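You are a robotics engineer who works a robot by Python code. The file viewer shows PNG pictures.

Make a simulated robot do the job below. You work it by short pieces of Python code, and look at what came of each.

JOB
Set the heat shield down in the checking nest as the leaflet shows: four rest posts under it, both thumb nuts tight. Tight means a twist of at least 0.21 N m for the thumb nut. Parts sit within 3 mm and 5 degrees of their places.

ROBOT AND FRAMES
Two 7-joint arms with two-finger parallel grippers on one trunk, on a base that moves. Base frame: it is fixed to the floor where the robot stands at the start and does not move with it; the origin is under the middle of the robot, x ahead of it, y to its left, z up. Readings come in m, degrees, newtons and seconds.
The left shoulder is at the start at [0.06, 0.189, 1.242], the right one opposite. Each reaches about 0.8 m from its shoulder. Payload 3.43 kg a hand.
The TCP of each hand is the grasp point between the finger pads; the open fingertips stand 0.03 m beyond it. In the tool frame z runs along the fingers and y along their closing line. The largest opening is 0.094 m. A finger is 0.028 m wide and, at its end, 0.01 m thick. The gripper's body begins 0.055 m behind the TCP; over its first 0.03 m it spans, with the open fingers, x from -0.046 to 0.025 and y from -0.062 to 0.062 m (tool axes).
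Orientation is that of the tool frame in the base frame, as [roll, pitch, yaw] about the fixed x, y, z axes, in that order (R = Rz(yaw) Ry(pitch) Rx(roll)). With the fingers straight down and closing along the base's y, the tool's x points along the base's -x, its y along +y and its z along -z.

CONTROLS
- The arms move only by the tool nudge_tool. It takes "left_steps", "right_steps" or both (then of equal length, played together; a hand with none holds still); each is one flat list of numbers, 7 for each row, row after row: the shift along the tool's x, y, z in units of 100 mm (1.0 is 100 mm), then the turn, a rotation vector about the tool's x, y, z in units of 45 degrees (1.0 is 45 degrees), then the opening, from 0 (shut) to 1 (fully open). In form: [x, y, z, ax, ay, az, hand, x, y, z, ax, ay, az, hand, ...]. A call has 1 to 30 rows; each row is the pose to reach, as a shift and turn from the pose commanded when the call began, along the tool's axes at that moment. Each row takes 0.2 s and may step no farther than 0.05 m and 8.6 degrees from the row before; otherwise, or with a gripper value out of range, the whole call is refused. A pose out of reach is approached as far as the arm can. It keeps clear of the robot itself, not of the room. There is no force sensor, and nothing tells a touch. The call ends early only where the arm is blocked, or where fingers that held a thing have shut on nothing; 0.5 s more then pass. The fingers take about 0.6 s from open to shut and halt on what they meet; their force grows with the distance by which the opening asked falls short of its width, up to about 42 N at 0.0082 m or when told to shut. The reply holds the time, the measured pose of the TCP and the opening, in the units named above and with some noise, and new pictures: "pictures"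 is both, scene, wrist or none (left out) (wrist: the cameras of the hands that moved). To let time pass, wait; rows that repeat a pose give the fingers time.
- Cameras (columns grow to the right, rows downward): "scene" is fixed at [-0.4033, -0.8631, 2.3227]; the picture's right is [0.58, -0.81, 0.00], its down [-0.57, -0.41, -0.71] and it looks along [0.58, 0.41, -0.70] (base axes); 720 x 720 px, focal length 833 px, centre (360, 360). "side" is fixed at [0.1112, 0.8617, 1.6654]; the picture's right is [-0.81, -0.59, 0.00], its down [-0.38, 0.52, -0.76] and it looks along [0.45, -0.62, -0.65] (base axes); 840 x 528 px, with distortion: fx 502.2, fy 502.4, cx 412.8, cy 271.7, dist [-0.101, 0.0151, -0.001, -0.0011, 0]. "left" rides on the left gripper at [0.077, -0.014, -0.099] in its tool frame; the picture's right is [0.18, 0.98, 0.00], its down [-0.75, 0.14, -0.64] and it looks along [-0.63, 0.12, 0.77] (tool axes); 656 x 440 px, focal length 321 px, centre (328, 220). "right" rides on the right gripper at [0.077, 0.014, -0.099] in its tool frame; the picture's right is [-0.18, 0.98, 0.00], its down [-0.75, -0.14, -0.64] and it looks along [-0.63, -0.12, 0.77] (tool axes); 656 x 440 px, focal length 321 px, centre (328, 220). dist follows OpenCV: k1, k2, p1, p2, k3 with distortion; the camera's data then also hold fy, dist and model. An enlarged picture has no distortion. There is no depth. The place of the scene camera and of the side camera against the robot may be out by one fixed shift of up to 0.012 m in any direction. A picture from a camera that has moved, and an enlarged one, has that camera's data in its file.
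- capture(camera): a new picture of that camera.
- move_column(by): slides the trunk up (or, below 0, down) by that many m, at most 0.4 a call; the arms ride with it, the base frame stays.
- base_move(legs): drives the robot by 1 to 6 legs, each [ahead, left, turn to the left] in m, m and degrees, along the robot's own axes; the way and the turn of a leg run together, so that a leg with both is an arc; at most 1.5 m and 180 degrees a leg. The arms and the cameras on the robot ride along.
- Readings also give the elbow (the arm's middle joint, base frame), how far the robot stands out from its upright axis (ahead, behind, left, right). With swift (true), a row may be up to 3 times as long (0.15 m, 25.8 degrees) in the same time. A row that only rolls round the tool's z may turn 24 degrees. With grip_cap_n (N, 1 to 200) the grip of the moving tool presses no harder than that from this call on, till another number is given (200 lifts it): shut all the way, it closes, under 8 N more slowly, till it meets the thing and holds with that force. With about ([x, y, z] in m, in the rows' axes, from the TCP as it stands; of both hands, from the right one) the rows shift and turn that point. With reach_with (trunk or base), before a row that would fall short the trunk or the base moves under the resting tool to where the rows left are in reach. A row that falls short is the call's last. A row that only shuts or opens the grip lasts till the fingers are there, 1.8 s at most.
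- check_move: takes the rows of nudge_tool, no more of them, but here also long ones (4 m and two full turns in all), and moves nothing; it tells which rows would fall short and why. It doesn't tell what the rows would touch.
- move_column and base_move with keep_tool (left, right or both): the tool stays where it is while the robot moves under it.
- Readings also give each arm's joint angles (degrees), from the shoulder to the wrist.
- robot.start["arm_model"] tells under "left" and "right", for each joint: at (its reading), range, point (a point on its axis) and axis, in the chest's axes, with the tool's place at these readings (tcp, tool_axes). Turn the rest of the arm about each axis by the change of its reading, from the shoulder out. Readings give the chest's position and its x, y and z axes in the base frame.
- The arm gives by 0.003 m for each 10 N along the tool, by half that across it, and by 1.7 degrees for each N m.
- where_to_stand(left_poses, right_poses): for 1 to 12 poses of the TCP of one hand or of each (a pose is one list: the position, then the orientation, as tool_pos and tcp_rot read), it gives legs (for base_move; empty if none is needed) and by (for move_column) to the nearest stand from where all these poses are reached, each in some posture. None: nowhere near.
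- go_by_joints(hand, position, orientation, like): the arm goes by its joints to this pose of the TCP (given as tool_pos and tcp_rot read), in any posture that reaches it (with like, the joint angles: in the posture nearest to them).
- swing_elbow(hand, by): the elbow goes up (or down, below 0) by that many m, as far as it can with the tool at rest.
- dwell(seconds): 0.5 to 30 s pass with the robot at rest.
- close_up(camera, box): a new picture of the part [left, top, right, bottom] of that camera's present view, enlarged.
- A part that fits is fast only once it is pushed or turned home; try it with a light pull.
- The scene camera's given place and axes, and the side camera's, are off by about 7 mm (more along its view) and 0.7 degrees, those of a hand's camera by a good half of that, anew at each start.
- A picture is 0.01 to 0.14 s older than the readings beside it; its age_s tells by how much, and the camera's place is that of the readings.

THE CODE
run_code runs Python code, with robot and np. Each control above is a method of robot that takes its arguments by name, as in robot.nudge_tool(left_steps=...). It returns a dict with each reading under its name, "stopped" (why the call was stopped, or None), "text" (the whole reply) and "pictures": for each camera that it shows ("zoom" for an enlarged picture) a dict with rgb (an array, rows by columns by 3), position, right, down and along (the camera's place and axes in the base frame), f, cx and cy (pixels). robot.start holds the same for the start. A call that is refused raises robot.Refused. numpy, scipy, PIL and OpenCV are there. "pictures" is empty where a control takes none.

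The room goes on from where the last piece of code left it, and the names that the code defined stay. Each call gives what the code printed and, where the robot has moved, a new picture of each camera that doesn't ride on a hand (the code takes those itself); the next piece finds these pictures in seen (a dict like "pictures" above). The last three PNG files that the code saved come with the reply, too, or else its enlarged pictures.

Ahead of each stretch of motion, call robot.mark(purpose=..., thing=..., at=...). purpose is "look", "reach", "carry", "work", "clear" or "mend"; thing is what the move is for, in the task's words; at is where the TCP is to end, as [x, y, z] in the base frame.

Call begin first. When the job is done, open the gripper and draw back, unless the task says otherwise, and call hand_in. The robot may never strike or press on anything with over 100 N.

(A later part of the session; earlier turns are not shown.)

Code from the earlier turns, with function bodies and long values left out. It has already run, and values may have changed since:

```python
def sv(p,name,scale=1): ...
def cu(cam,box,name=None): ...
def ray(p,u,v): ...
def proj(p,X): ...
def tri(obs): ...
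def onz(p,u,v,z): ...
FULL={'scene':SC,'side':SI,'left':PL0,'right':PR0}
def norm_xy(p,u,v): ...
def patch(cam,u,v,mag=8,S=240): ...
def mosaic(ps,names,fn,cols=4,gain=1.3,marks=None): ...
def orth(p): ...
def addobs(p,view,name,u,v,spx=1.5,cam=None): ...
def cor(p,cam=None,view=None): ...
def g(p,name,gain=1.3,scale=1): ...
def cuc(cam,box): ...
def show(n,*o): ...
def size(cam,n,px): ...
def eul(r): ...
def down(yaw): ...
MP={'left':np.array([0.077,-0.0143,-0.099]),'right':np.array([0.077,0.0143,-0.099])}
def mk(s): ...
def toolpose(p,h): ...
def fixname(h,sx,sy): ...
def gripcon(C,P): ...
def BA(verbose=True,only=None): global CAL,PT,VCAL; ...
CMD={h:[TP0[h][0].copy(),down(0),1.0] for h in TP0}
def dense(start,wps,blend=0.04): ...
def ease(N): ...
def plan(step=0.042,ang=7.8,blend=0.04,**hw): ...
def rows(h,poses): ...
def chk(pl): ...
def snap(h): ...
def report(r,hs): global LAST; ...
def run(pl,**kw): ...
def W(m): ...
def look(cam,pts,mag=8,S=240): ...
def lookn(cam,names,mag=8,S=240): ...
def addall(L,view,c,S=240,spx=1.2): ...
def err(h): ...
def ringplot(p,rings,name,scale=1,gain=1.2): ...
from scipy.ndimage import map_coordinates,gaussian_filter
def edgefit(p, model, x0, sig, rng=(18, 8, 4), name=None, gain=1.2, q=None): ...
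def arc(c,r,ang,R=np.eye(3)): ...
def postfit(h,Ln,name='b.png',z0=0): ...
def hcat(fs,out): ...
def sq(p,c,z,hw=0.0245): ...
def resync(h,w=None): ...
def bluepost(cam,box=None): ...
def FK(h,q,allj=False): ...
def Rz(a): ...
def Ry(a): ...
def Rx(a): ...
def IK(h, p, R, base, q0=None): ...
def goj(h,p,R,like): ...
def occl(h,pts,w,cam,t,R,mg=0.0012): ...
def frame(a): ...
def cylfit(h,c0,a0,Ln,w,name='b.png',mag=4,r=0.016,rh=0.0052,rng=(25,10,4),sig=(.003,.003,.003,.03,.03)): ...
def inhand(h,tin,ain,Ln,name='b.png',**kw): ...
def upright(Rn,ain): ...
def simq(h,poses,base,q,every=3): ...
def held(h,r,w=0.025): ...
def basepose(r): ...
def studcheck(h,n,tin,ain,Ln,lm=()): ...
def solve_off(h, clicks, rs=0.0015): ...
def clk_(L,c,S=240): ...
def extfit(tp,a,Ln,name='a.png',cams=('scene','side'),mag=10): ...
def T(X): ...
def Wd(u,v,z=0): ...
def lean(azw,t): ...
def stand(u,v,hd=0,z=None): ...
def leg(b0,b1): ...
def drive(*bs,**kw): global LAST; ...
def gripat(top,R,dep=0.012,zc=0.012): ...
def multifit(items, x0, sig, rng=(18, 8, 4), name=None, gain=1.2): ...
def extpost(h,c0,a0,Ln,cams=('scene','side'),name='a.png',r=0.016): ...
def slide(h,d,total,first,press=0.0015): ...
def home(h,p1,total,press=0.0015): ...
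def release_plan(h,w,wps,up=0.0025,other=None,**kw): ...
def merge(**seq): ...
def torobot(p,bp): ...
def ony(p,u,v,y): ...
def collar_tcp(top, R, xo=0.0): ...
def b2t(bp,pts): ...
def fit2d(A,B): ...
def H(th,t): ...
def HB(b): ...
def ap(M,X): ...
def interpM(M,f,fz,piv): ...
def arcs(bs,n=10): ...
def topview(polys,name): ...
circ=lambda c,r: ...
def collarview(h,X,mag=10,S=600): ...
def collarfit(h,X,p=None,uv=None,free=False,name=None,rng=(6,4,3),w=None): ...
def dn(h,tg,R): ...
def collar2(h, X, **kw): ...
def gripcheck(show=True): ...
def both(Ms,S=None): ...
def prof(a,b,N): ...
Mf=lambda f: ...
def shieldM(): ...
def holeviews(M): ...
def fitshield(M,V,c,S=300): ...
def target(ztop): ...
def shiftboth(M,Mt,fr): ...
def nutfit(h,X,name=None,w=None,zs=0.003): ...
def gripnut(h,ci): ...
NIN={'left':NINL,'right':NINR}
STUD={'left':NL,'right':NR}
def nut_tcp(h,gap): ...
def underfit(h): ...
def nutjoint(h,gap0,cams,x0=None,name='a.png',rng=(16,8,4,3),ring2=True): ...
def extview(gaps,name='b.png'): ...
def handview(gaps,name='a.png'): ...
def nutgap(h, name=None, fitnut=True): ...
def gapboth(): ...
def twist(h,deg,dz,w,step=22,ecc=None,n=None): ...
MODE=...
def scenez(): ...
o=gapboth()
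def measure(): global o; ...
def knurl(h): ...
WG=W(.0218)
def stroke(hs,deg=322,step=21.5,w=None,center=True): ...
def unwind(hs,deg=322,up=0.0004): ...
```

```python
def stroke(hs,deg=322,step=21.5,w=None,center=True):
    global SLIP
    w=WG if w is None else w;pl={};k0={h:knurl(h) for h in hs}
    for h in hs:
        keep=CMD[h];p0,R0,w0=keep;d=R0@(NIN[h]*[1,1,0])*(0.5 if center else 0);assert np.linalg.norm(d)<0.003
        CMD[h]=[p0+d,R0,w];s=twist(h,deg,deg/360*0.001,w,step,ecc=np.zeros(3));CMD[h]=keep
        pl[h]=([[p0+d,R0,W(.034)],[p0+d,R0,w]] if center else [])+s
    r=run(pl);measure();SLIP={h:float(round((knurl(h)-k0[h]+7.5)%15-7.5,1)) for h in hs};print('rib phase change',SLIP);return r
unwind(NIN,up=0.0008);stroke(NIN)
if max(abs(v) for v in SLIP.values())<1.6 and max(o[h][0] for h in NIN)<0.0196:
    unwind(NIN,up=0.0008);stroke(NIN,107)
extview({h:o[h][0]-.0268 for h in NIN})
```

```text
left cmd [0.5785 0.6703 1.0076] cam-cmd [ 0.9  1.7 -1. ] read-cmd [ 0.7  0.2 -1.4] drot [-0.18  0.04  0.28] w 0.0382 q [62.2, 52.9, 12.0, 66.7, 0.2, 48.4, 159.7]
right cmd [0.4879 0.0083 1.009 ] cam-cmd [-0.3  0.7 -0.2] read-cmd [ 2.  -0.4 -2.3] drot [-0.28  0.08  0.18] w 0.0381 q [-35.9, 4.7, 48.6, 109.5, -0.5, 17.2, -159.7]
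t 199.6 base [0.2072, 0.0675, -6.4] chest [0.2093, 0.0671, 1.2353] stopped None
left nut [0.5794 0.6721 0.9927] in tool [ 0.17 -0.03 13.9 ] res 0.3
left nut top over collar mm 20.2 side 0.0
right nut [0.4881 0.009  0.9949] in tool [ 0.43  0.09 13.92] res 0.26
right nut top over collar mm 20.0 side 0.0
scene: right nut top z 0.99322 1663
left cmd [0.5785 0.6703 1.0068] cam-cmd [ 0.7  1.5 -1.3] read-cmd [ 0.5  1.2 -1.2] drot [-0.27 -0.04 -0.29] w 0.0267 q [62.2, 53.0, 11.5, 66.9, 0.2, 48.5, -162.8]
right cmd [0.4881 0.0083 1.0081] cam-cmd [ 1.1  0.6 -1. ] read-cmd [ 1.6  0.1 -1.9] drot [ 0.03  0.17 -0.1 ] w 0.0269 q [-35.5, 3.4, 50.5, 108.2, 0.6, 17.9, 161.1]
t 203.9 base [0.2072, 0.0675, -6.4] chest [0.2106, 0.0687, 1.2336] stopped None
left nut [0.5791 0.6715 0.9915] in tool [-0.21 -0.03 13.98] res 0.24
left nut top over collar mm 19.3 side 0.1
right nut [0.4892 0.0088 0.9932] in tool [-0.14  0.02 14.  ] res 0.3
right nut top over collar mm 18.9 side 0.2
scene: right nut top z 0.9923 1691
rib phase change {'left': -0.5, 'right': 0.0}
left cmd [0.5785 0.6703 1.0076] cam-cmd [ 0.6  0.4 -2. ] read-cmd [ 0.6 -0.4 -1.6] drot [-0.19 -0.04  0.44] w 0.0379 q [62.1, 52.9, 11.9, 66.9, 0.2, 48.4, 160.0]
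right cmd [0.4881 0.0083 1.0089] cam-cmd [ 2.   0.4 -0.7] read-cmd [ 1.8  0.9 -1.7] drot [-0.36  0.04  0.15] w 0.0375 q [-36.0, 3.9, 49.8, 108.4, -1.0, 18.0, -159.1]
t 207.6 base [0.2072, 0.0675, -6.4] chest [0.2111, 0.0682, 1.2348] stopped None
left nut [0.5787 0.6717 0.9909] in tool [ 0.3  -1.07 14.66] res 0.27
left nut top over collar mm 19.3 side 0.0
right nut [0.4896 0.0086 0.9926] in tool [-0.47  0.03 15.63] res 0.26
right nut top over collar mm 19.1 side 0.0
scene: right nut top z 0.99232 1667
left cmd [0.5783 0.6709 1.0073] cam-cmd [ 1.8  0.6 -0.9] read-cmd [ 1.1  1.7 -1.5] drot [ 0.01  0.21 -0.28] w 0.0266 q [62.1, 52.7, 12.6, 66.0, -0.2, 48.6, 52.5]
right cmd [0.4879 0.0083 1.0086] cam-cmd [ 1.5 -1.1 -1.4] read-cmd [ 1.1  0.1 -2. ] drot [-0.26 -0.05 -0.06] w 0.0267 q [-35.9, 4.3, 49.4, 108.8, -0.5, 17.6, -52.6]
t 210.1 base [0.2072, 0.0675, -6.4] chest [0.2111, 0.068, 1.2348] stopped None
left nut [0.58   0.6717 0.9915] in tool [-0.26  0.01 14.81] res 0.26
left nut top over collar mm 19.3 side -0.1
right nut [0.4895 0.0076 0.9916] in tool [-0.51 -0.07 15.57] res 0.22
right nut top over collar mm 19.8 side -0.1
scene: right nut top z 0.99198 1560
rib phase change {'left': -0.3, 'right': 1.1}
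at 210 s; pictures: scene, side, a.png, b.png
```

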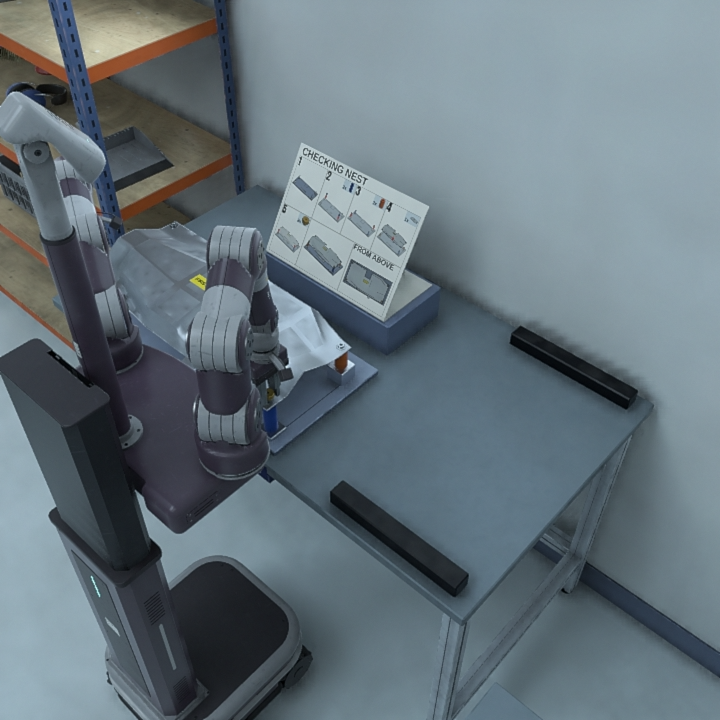

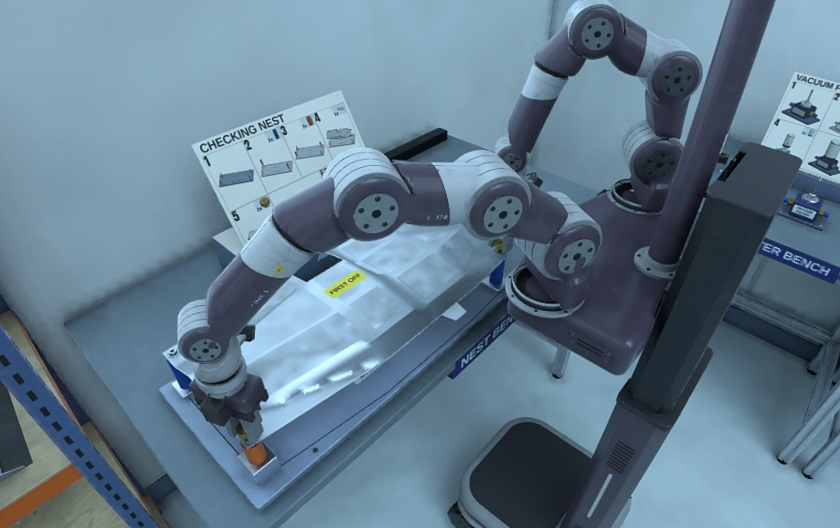

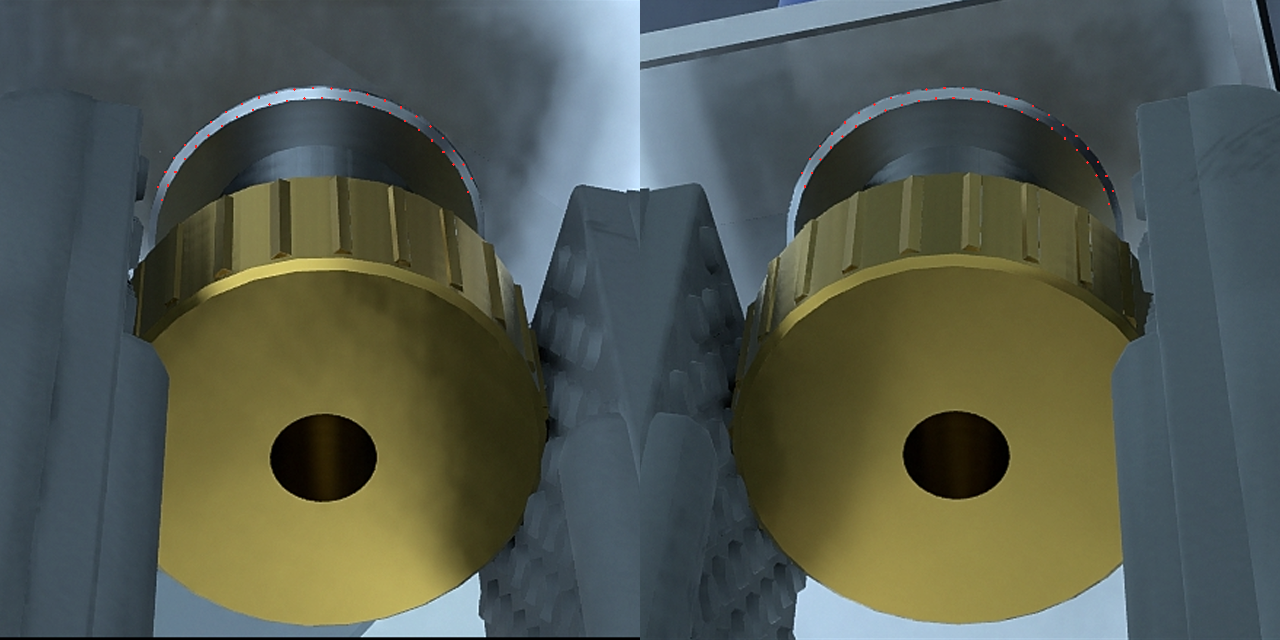

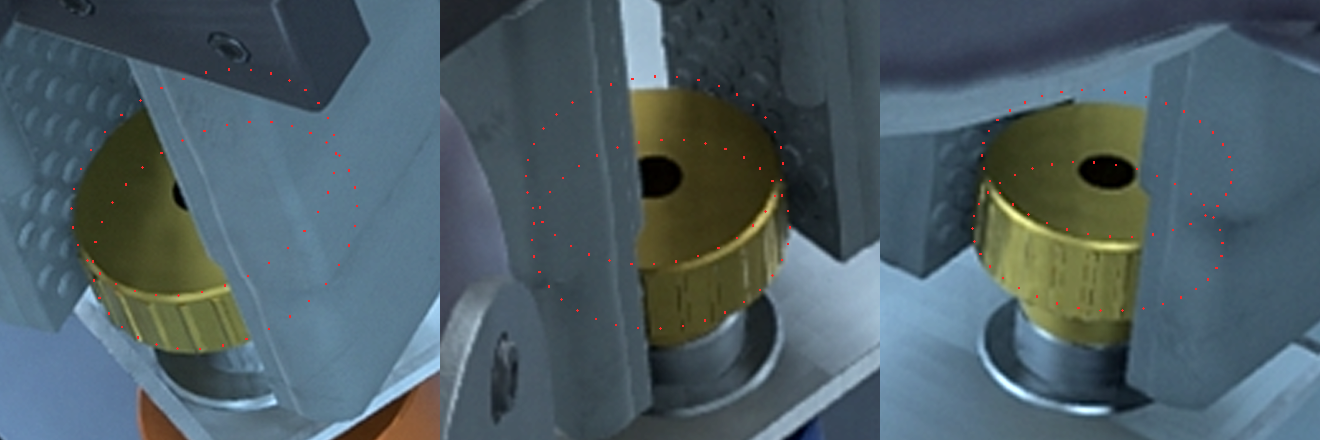

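```python
stroke(NIN,107,center=False)
if max(abs(v) for v in SLIP.values())<1.6: stroke(NIN,108,center=False)
extview({h:-.0087 for h in NIN})
```

```text
left cmd [0.5783 0.6709 1.007 ] cam-cmd [ 0.8  0.8 -0.9] read-cmd [ 1.3  1.8 -1.5] drot [-0.18  0.09 -0.03] w 0.027 q [62.1, 52.7, 13.2, 65.3, 0.0, 48.9, -54.3]
right cmd [0.4879 0.0083 1.0083] cam-cmd [-0.7 -0.6 -1.3] read-cmd [ 0.7  0.3 -1.9] drot [-0.38  0.14  0.2 ] w 0.0267 q [-35.9, 4.6, 49.0, 109.0, -0.3, 17.5, 54.1]
t 211.8 base [0.2072, 0.0675, -6.4] chest [0.211, 0.0679, 1.2347] stopped None
left nut [0.5795 0.6717 0.9908] in tool [-0.39  0.04 15.2 ] res 0.25
left nut top over collar mm 19.6 side 0.1
right nut [0.488  0.0071 0.9915] in tool [-0.85 -0.07 15.53] res 0.24
right nut top over collar mm 19.7 side 0.3
rib phase change {'left': -5.6, 'right': -4.2}
at 212 s; pictures: scene, side, a.png, b.png
```

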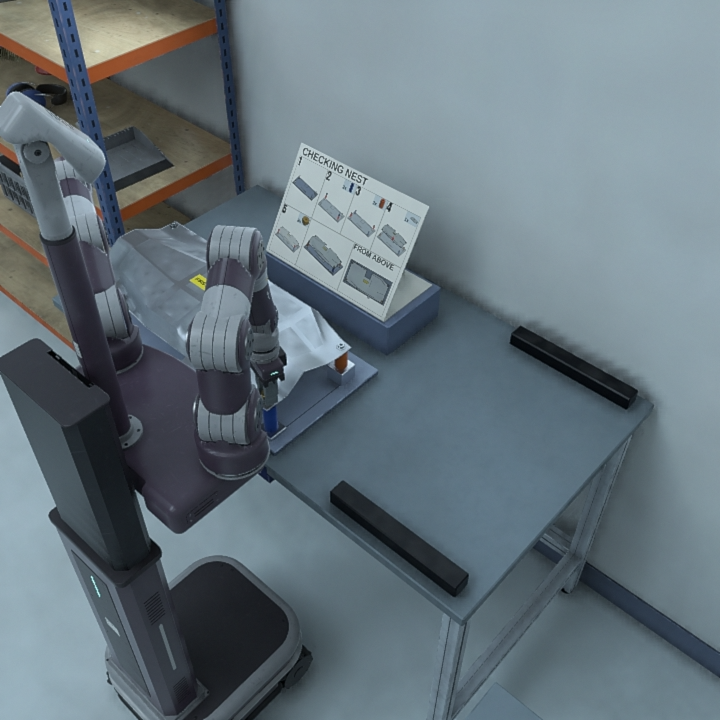

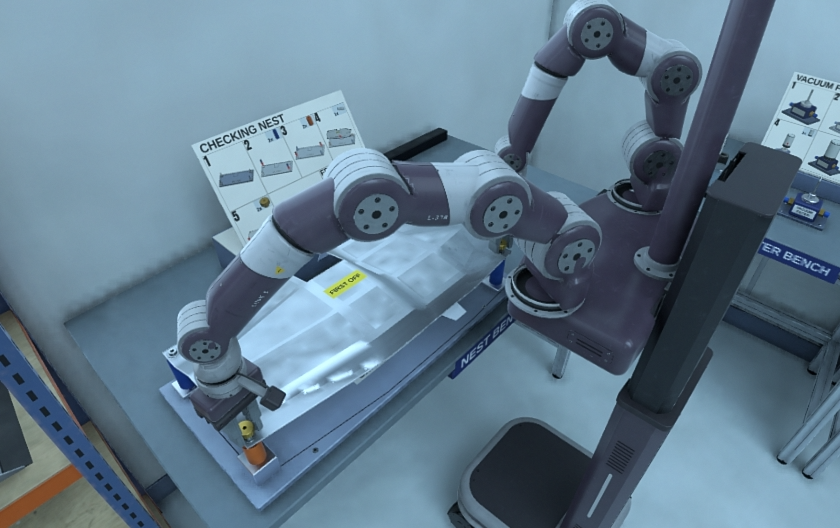

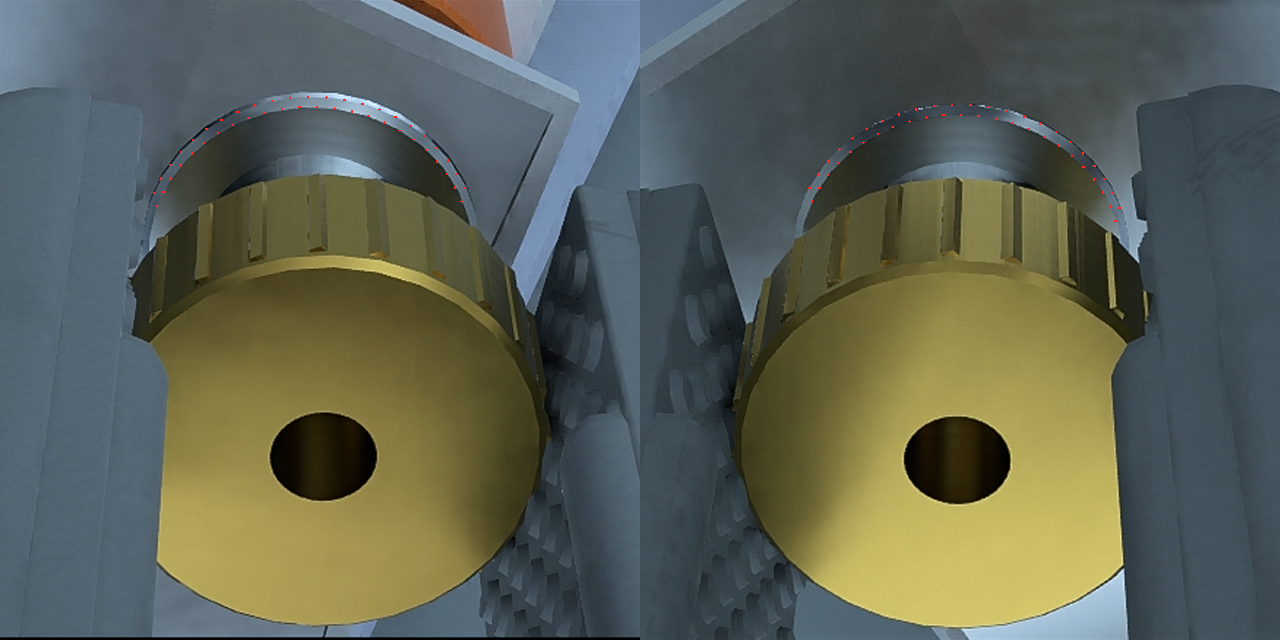

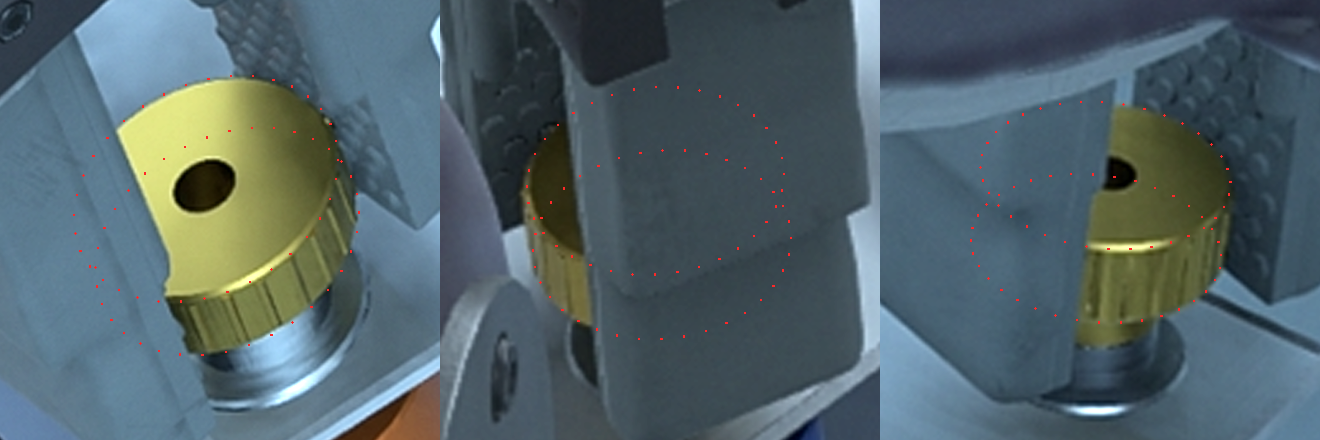

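```python
from scipy.spatial.transform import Rotation as Rot_
def lag(n=12):
    out={h:[] for h in NIN}
    for i in range(n):
        r=robot.capture(camera='left')
        for h in NIN:
            if h+'_tcp_rot' not in r: print(r.keys());return
            Rm=Rot_.from_euler('xyz',r[h+'_tcp_rot'],degrees=True).as_matrix()
            out[h].append(np.r_[np.degrees(Rot_.from_matrix(Rm@CMD[h][1].T).as_rotvec()),r[h+'_width']*1000,r[h+'_joint angles'][6]])
    for h in out: print(h,np.mean(out[h],0).round(3),np.std(out[h],0).round(3))
    print('clock',r['clock'])
lag(4)
robot.mark(purpose='work',thing='thumb nut',at=[float(x) for x in CMD['right'][0]])
k0={h:knurl(h) for h in NIN};pl={}
for h in NIN:
    p0,R0,_=CMD[h]
    pl[h]=[[p0,R0,0]]+twist(h,37.5,0.0001,0,step=7.5,ecc=np.zeros(3))
r=run(pl);lag(4);measure();print({h:float(round((knurl(h)-k0[h]+7.5)%15-7.5,1)) for h in NIN})
```

```text
dict_keys(['stopped', 'text', 'taken', 'pictures'])
left cmd [0.5783 0.6709 1.0069] cam-cmd [ 1.7 -0.   0.2] read-cmd [ 1.1  1.7 -1.4] drot [-0.11 -0.11  0.38] w 0.0271 q [62.2, 52.3, 13.6, 65.4, 0.2, 48.7, -91.7]
right cmd [0.4879 0.0083 1.0082] cam-cmd [0.5 1.7 0. ] read-cmd [ 1.   0.3 -2. ] drot [-0.26 -0.    0.65] w 0.027 q [-35.9, 4.7, 48.9, 109.1, -0.3, 17.4, 91.2]
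t 213.4 base [0.2072, 0.0675, -6.4] chest [0.2111, 0.068, 1.2347] stopped None
dict_keys(['stopped', 'text', 'taken', 'pictures'])
left nut [0.5805 0.6705 0.9918] in tool [-0.51  0.06 15.32] res 0.24
left nut top over collar mm 19.5 side 0.1
right nut [0.4886 0.0092 0.9927] in tool [-0.64 -0.11 15.5 ] res 0.23
right nut top over collar mm 19.5 side 0.2
{'left': -0.3, 'right': 0.2}
at 213 s; pictures: scene, side, a.png
```

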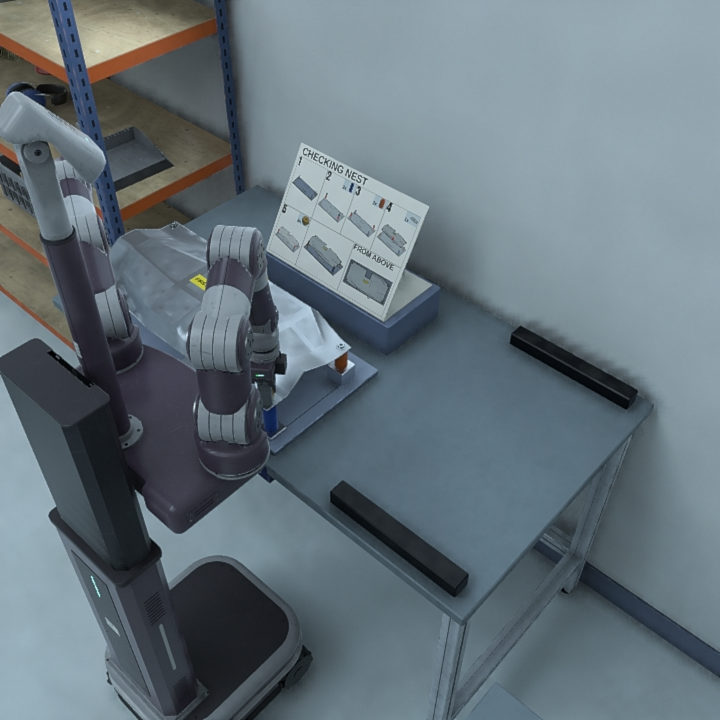

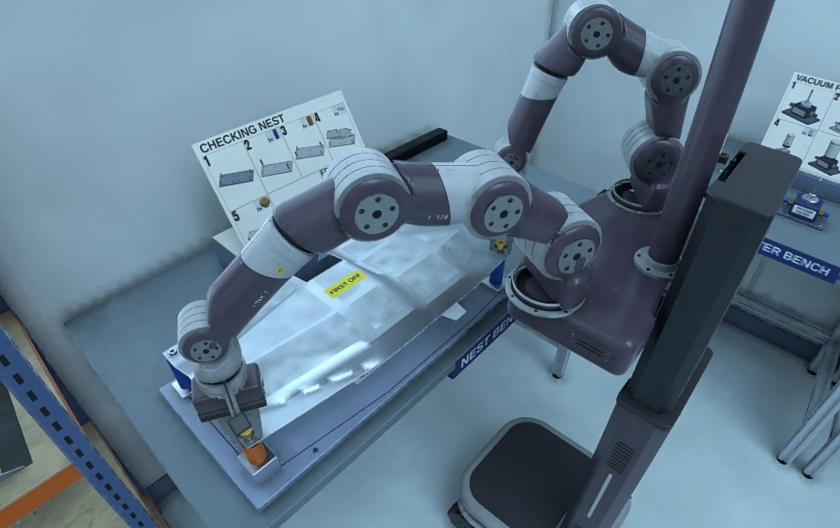

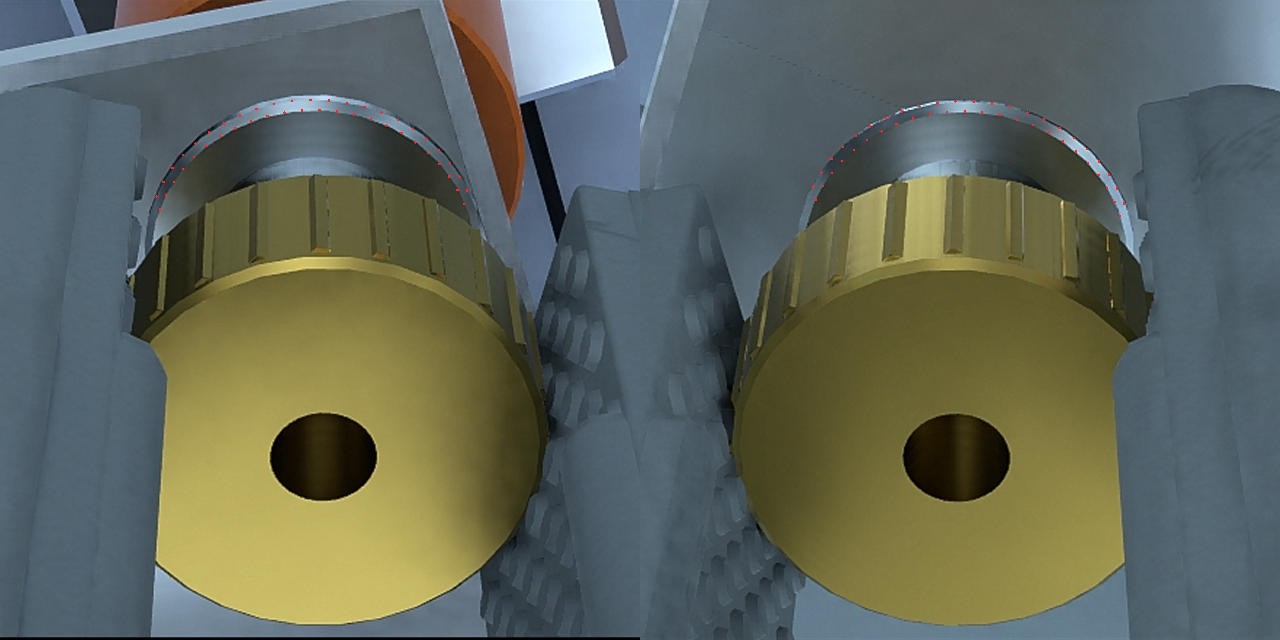

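```python
r=stroke(NIN,20,step=7,w=0,center=False)
print(r['text'])
```

```text
left cmd [0.5783 0.6709 1.0068] cam-cmd [ 0.8  1.9 -1. ] read-cmd [ 1.1  1.9 -1.3] drot [-0.27  0.01  0.6 ] w 0.0267 q [62.2, 52.4, 13.6, 65.1, 0.2, 49.0, -111.4]
right cmd [0.4879 0.0083 1.0082] cam-cmd [ 1.3  0.5 -1.4] read-cmd [ 1.1 -0.1 -2. ] drot [-0.16  0.1   0.62] w 0.0266 q [-35.8, 4.7, 48.8, 109.2, -0.1, 17.3, 110.7]
t 214.3 base [0.2072, 0.0675, -6.4] chest [0.2111, 0.068, 1.2347] stopped None
left nut [0.5797 0.6721 0.9905] in tool [-0.78  0.04 15.34] res 0.2
left nut top over collar mm 19.5 side 0.1
right nut [0.4892 0.0086 0.9914] in tool [-0.16 -0.05 15.29] res 0.25
right nut top over collar mm 19.3 side 0.3
rib phase change {'left': -3.4, 'right': -3.8}
clock: 214.3
left_tool_pos: [0.5794, 0.6728, 1.0055]
left_tcp_rot: [-179.9, 0.2, 124.6]
left_width: 0.0267
left_joint angles: [62.2, 52.4, 13.6, 65.1, 0.2, 49.0, -111.4]
left_elbow: [0.4489, 0.4835, 1.3637]
right_tool_pos: [0.489, 0.0082, 1.0062]
right_tcp_rot: [-179.9, 0.0, 98.7]
right_width: 0.0266
right_joint angles: [-35.8, 4.7, 48.8, 109.2, -0.1, 17.3, 110.7]
right_elbow: [0.3896, -0.0482, 1.4574]
left joints allow a turn about the tool's z of: [60.0, -280.0]
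right joints allow a turn about the tool's z of: [60.0, -280.0]
trunk travel left (down, up): [-0.807, 0.183]
robot x, y, heading: [0.2072, 0.0675, -6.4]
stands out: [0.352, 0.246, 0.715, 0.278]
chest position: [0.2111, 0.068, 1.2347]
chest axes: [[0.9938, -0.1113, -0.001], [0.1113, 0.9938, -0.0017], [0.0012, 0.0016, 1.0]]
at 214 s; pictures: scene, side, a.png
```

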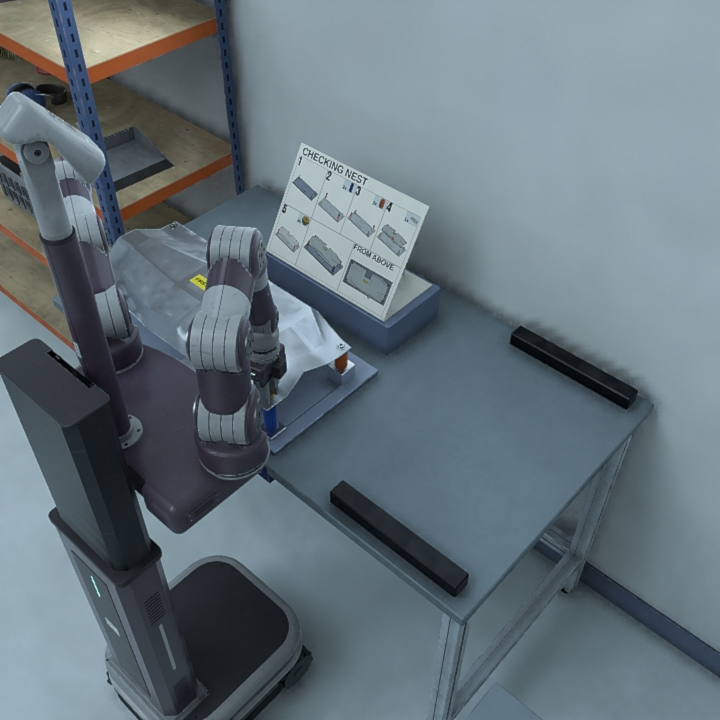

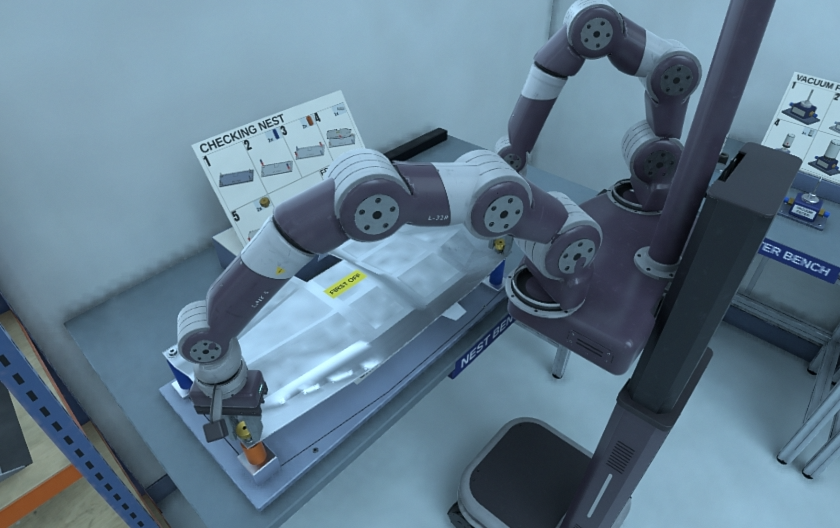

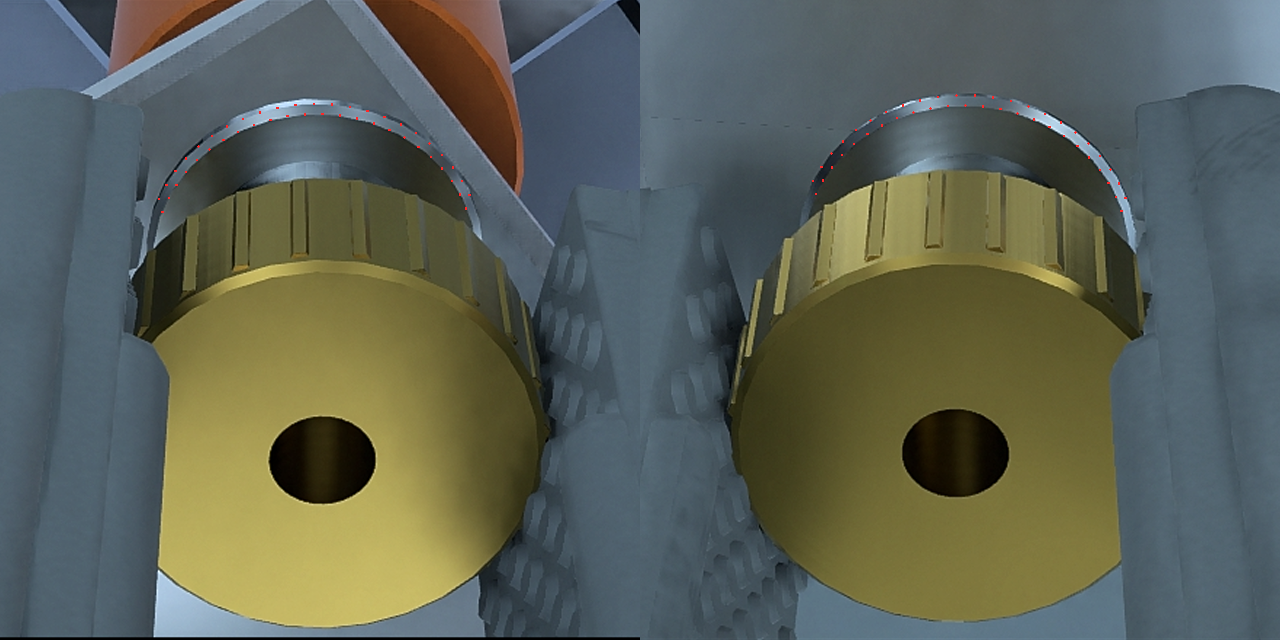

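```python
keep={h:list(CMD[h]) for h in NIN}
wo=W(.05)
for h in NIN: CMD[h]=[keep[h][0].copy(),keep[h][1].copy(),wo]
goal={h:keep[h][0]+np.array([0,0,0.12]) for h in NIN}
pl=plan(**{h:[(goal[h],keep[h][1],W(.07))] for h in NIN})
for h in NIN:
    CMD[h]=keep[h]
    pl[h]=[[keep[h][0].copy(),keep[h][1].copy(),wo]]+pl[h]
print([np.round(x[0],4).tolist()+[round(x[2],2)] for x in pl['left']])
print(chk(pl))
```

```text
[[0.5783, 0.6709, 1.0068, 0.53], [0.5783, 0.6709, 1.0152, 0.55], [0.5783, 0.6709, 1.0356, 0.58], [0.5783, 0.6709, 1.0668, 0.64], [0.5783, 0.6709, 1.098, 0.69], [0.5783, 0.6709, 1.1184, 0.73], [0.5783, 0.6709, 1.1268, 0.74]]
7 rows: left hand would fall short: row 5, 6, 7 (row 5: joint 6 at its end (1 is at the shoulder); short by 0.019 m and 0.0 degrees; the last pose is in reach with the trunk moved by 0.05 m; with reach_with the robot looks for a place from which the rows are in reach)
False
at 214 s; pictures: scene, side
```

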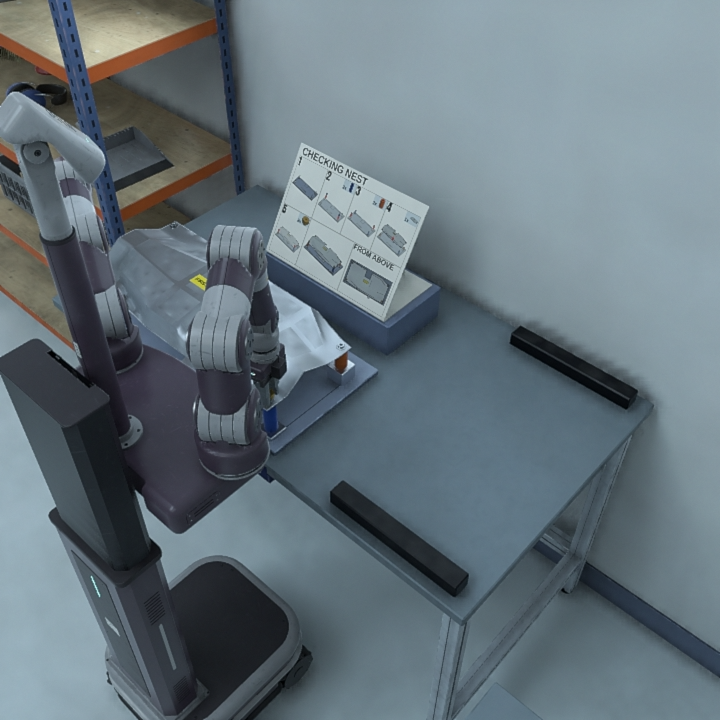

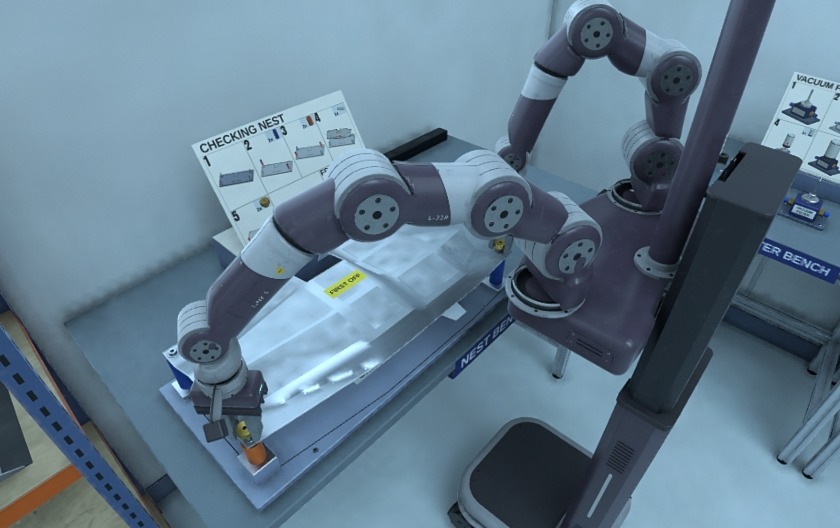

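```python
for h in NIN: CMD[h]=[keep[h][0].copy(),keep[h][1].copy(),wo]
goal={'left':keep['left'][0]+np.array([-0.10,-0.04,0.12]),'right':keep['right'][0]+np.array([0,0,0.13])}
pl=plan(left=[(keep['left'][0]+np.array([0,0,0.075]),keep['left'][1],W(.06)),(goal['left'],keep['left'][1],W(.07))],right=[(goal['right'],keep['right'][1],W(.07))])
for h in NIN:
    CMD[h]=keep[h]
    pl[h]=[[keep[h][0].copy(),keep[h][1].copy(),wo]]+pl[h]
print([np.round(x[0],4).tolist()+[round(x[2],2)] for x in pl['left']])
ok=chk(pl)
lat=[np.linalg.norm((x[0]-keep['left'][0])[:2]) for x in pl['left'] if x[0][2]-keep['left'][0][2]<0.03]
print(ok,lat)
if ok and max(lat)<0.002:
    robot.mark(purpose='clear',thing='thumb nut',at=[float(x) for x in goal['right']])
    r=run(pl,pictures='wrist')
    from PIL import Image
    Image.fromarray(np.hstack([r['pictures']['left']['rgb'],r['pictures']['right']['rgb']]).astype(np.uint8)).save('a.png')
```

```text
[[0.5783, 0.6709, 1.0068, 0.53], [0.5783, 0.6709, 1.017, 0.55], [0.5783, 0.6709, 1.0417, 0.58], [0.569, 0.6671, 1.0774, 0.64], [0.5406, 0.6558, 1.0988, 0.68], [0.5082, 0.6428, 1.1134, 0.71], [0.4871, 0.6343, 1.1229, 0.74], [0.4783, 0.6309, 1.1268, 0.74]]
8 rows: every row is in reach
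True [np.float64(0.0), np.float64(0.0)]
left cmd [0.4783 0.6309 1.1268] cam-cmd [-0.6  0.7  0.1] read-cmd [-0.   0.4 -1.1] drot [-0.22 -0.07  0.06] w 0.0693 q [70.4, 23.1, 19.8, 86.6, 0.0, 50.7, -120.0]
right cmd [0.4879 0.0083 1.1382] cam-cmd [ 0.5  1.2 -0.6] read-cmd [ 0.4 -0.2 -1. ] drot [-0.21 -0.17  0.14] w 0.0695 q [-35.9, -8.3, 32.4, 115.7, -0.2, 40.0, 111.5]
t 216.6 base [0.2072, 0.0675, -6.4] chest [0.2114, 0.0677, 1.2374] stopped None
at 217 s; pictures: scene, side, a.png
```

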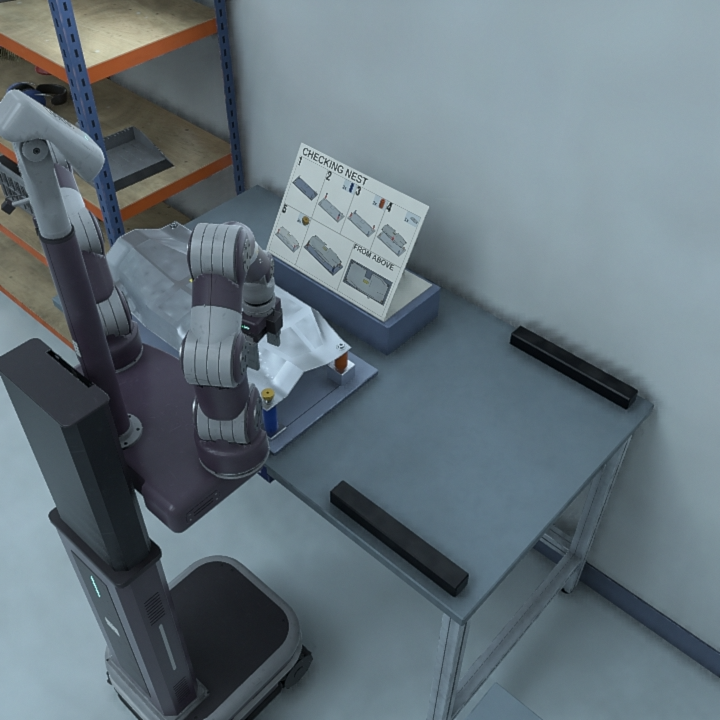

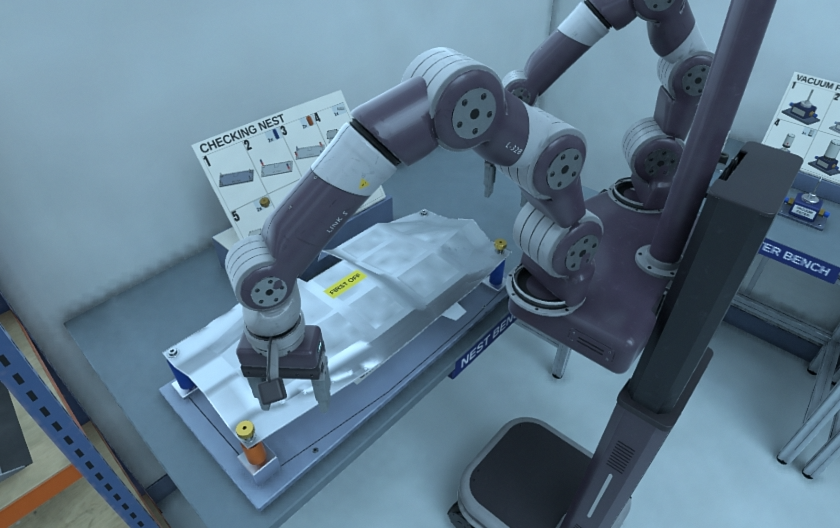

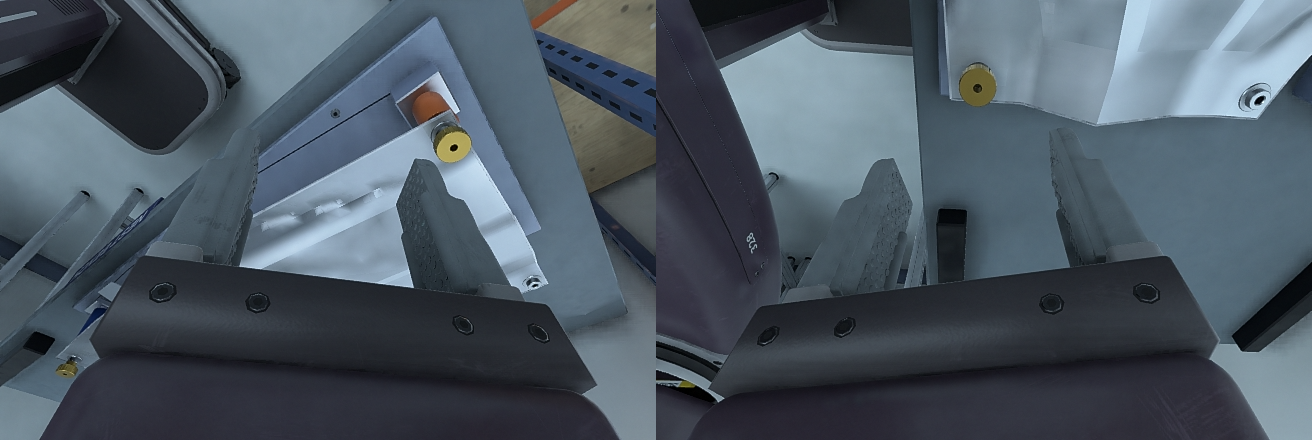

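```python
ims=[]
for cam,box in (('side',[215,405,290,480]),('side',[150,330,220,400]),('side',[470,230,530,290]),('scene',[240,380,300,440]),('scene',[313,333,368,388]),('left',[40,320,110,390])):
    z=robot.close_up(camera=cam,box=box)['pictures']['zoom']['rgb']
    ims.append(np.array(Image.fromarray(z.astype(np.uint8)).resize((440,440))))
Image.fromarray(np.vstack([np.hstack(ims[:3]),np.hstack(ims[3:])])).save('b.png')
z=robot.close_up(camera='scene',box=[260,135,445,320])['pictures']['zoom']['rgb'];Image.fromarray(z.astype(np.uint8)).save('c.png')
```

```text
at 217 s; pictures: b.png, c.png
```

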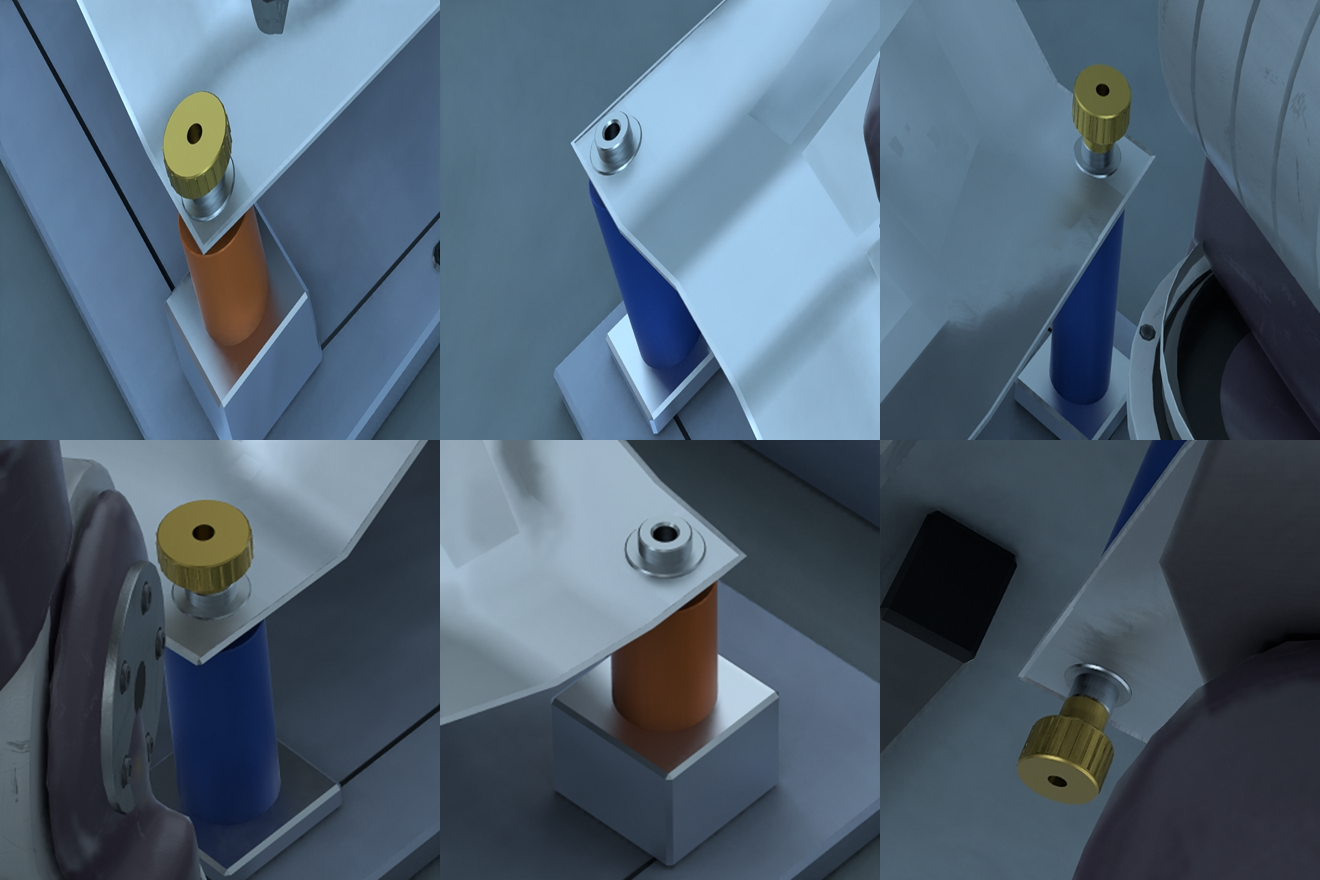

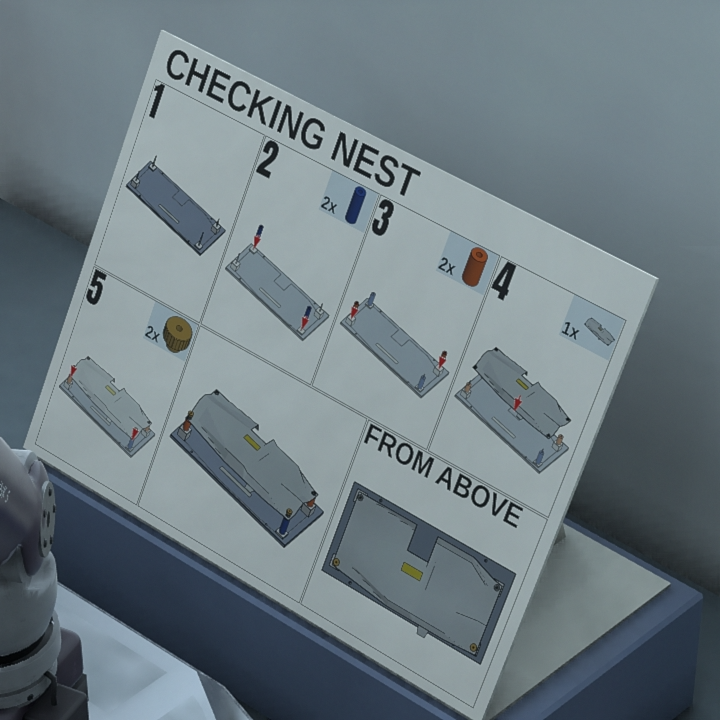

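Request:
hand_in()

```text
Handed in.
```

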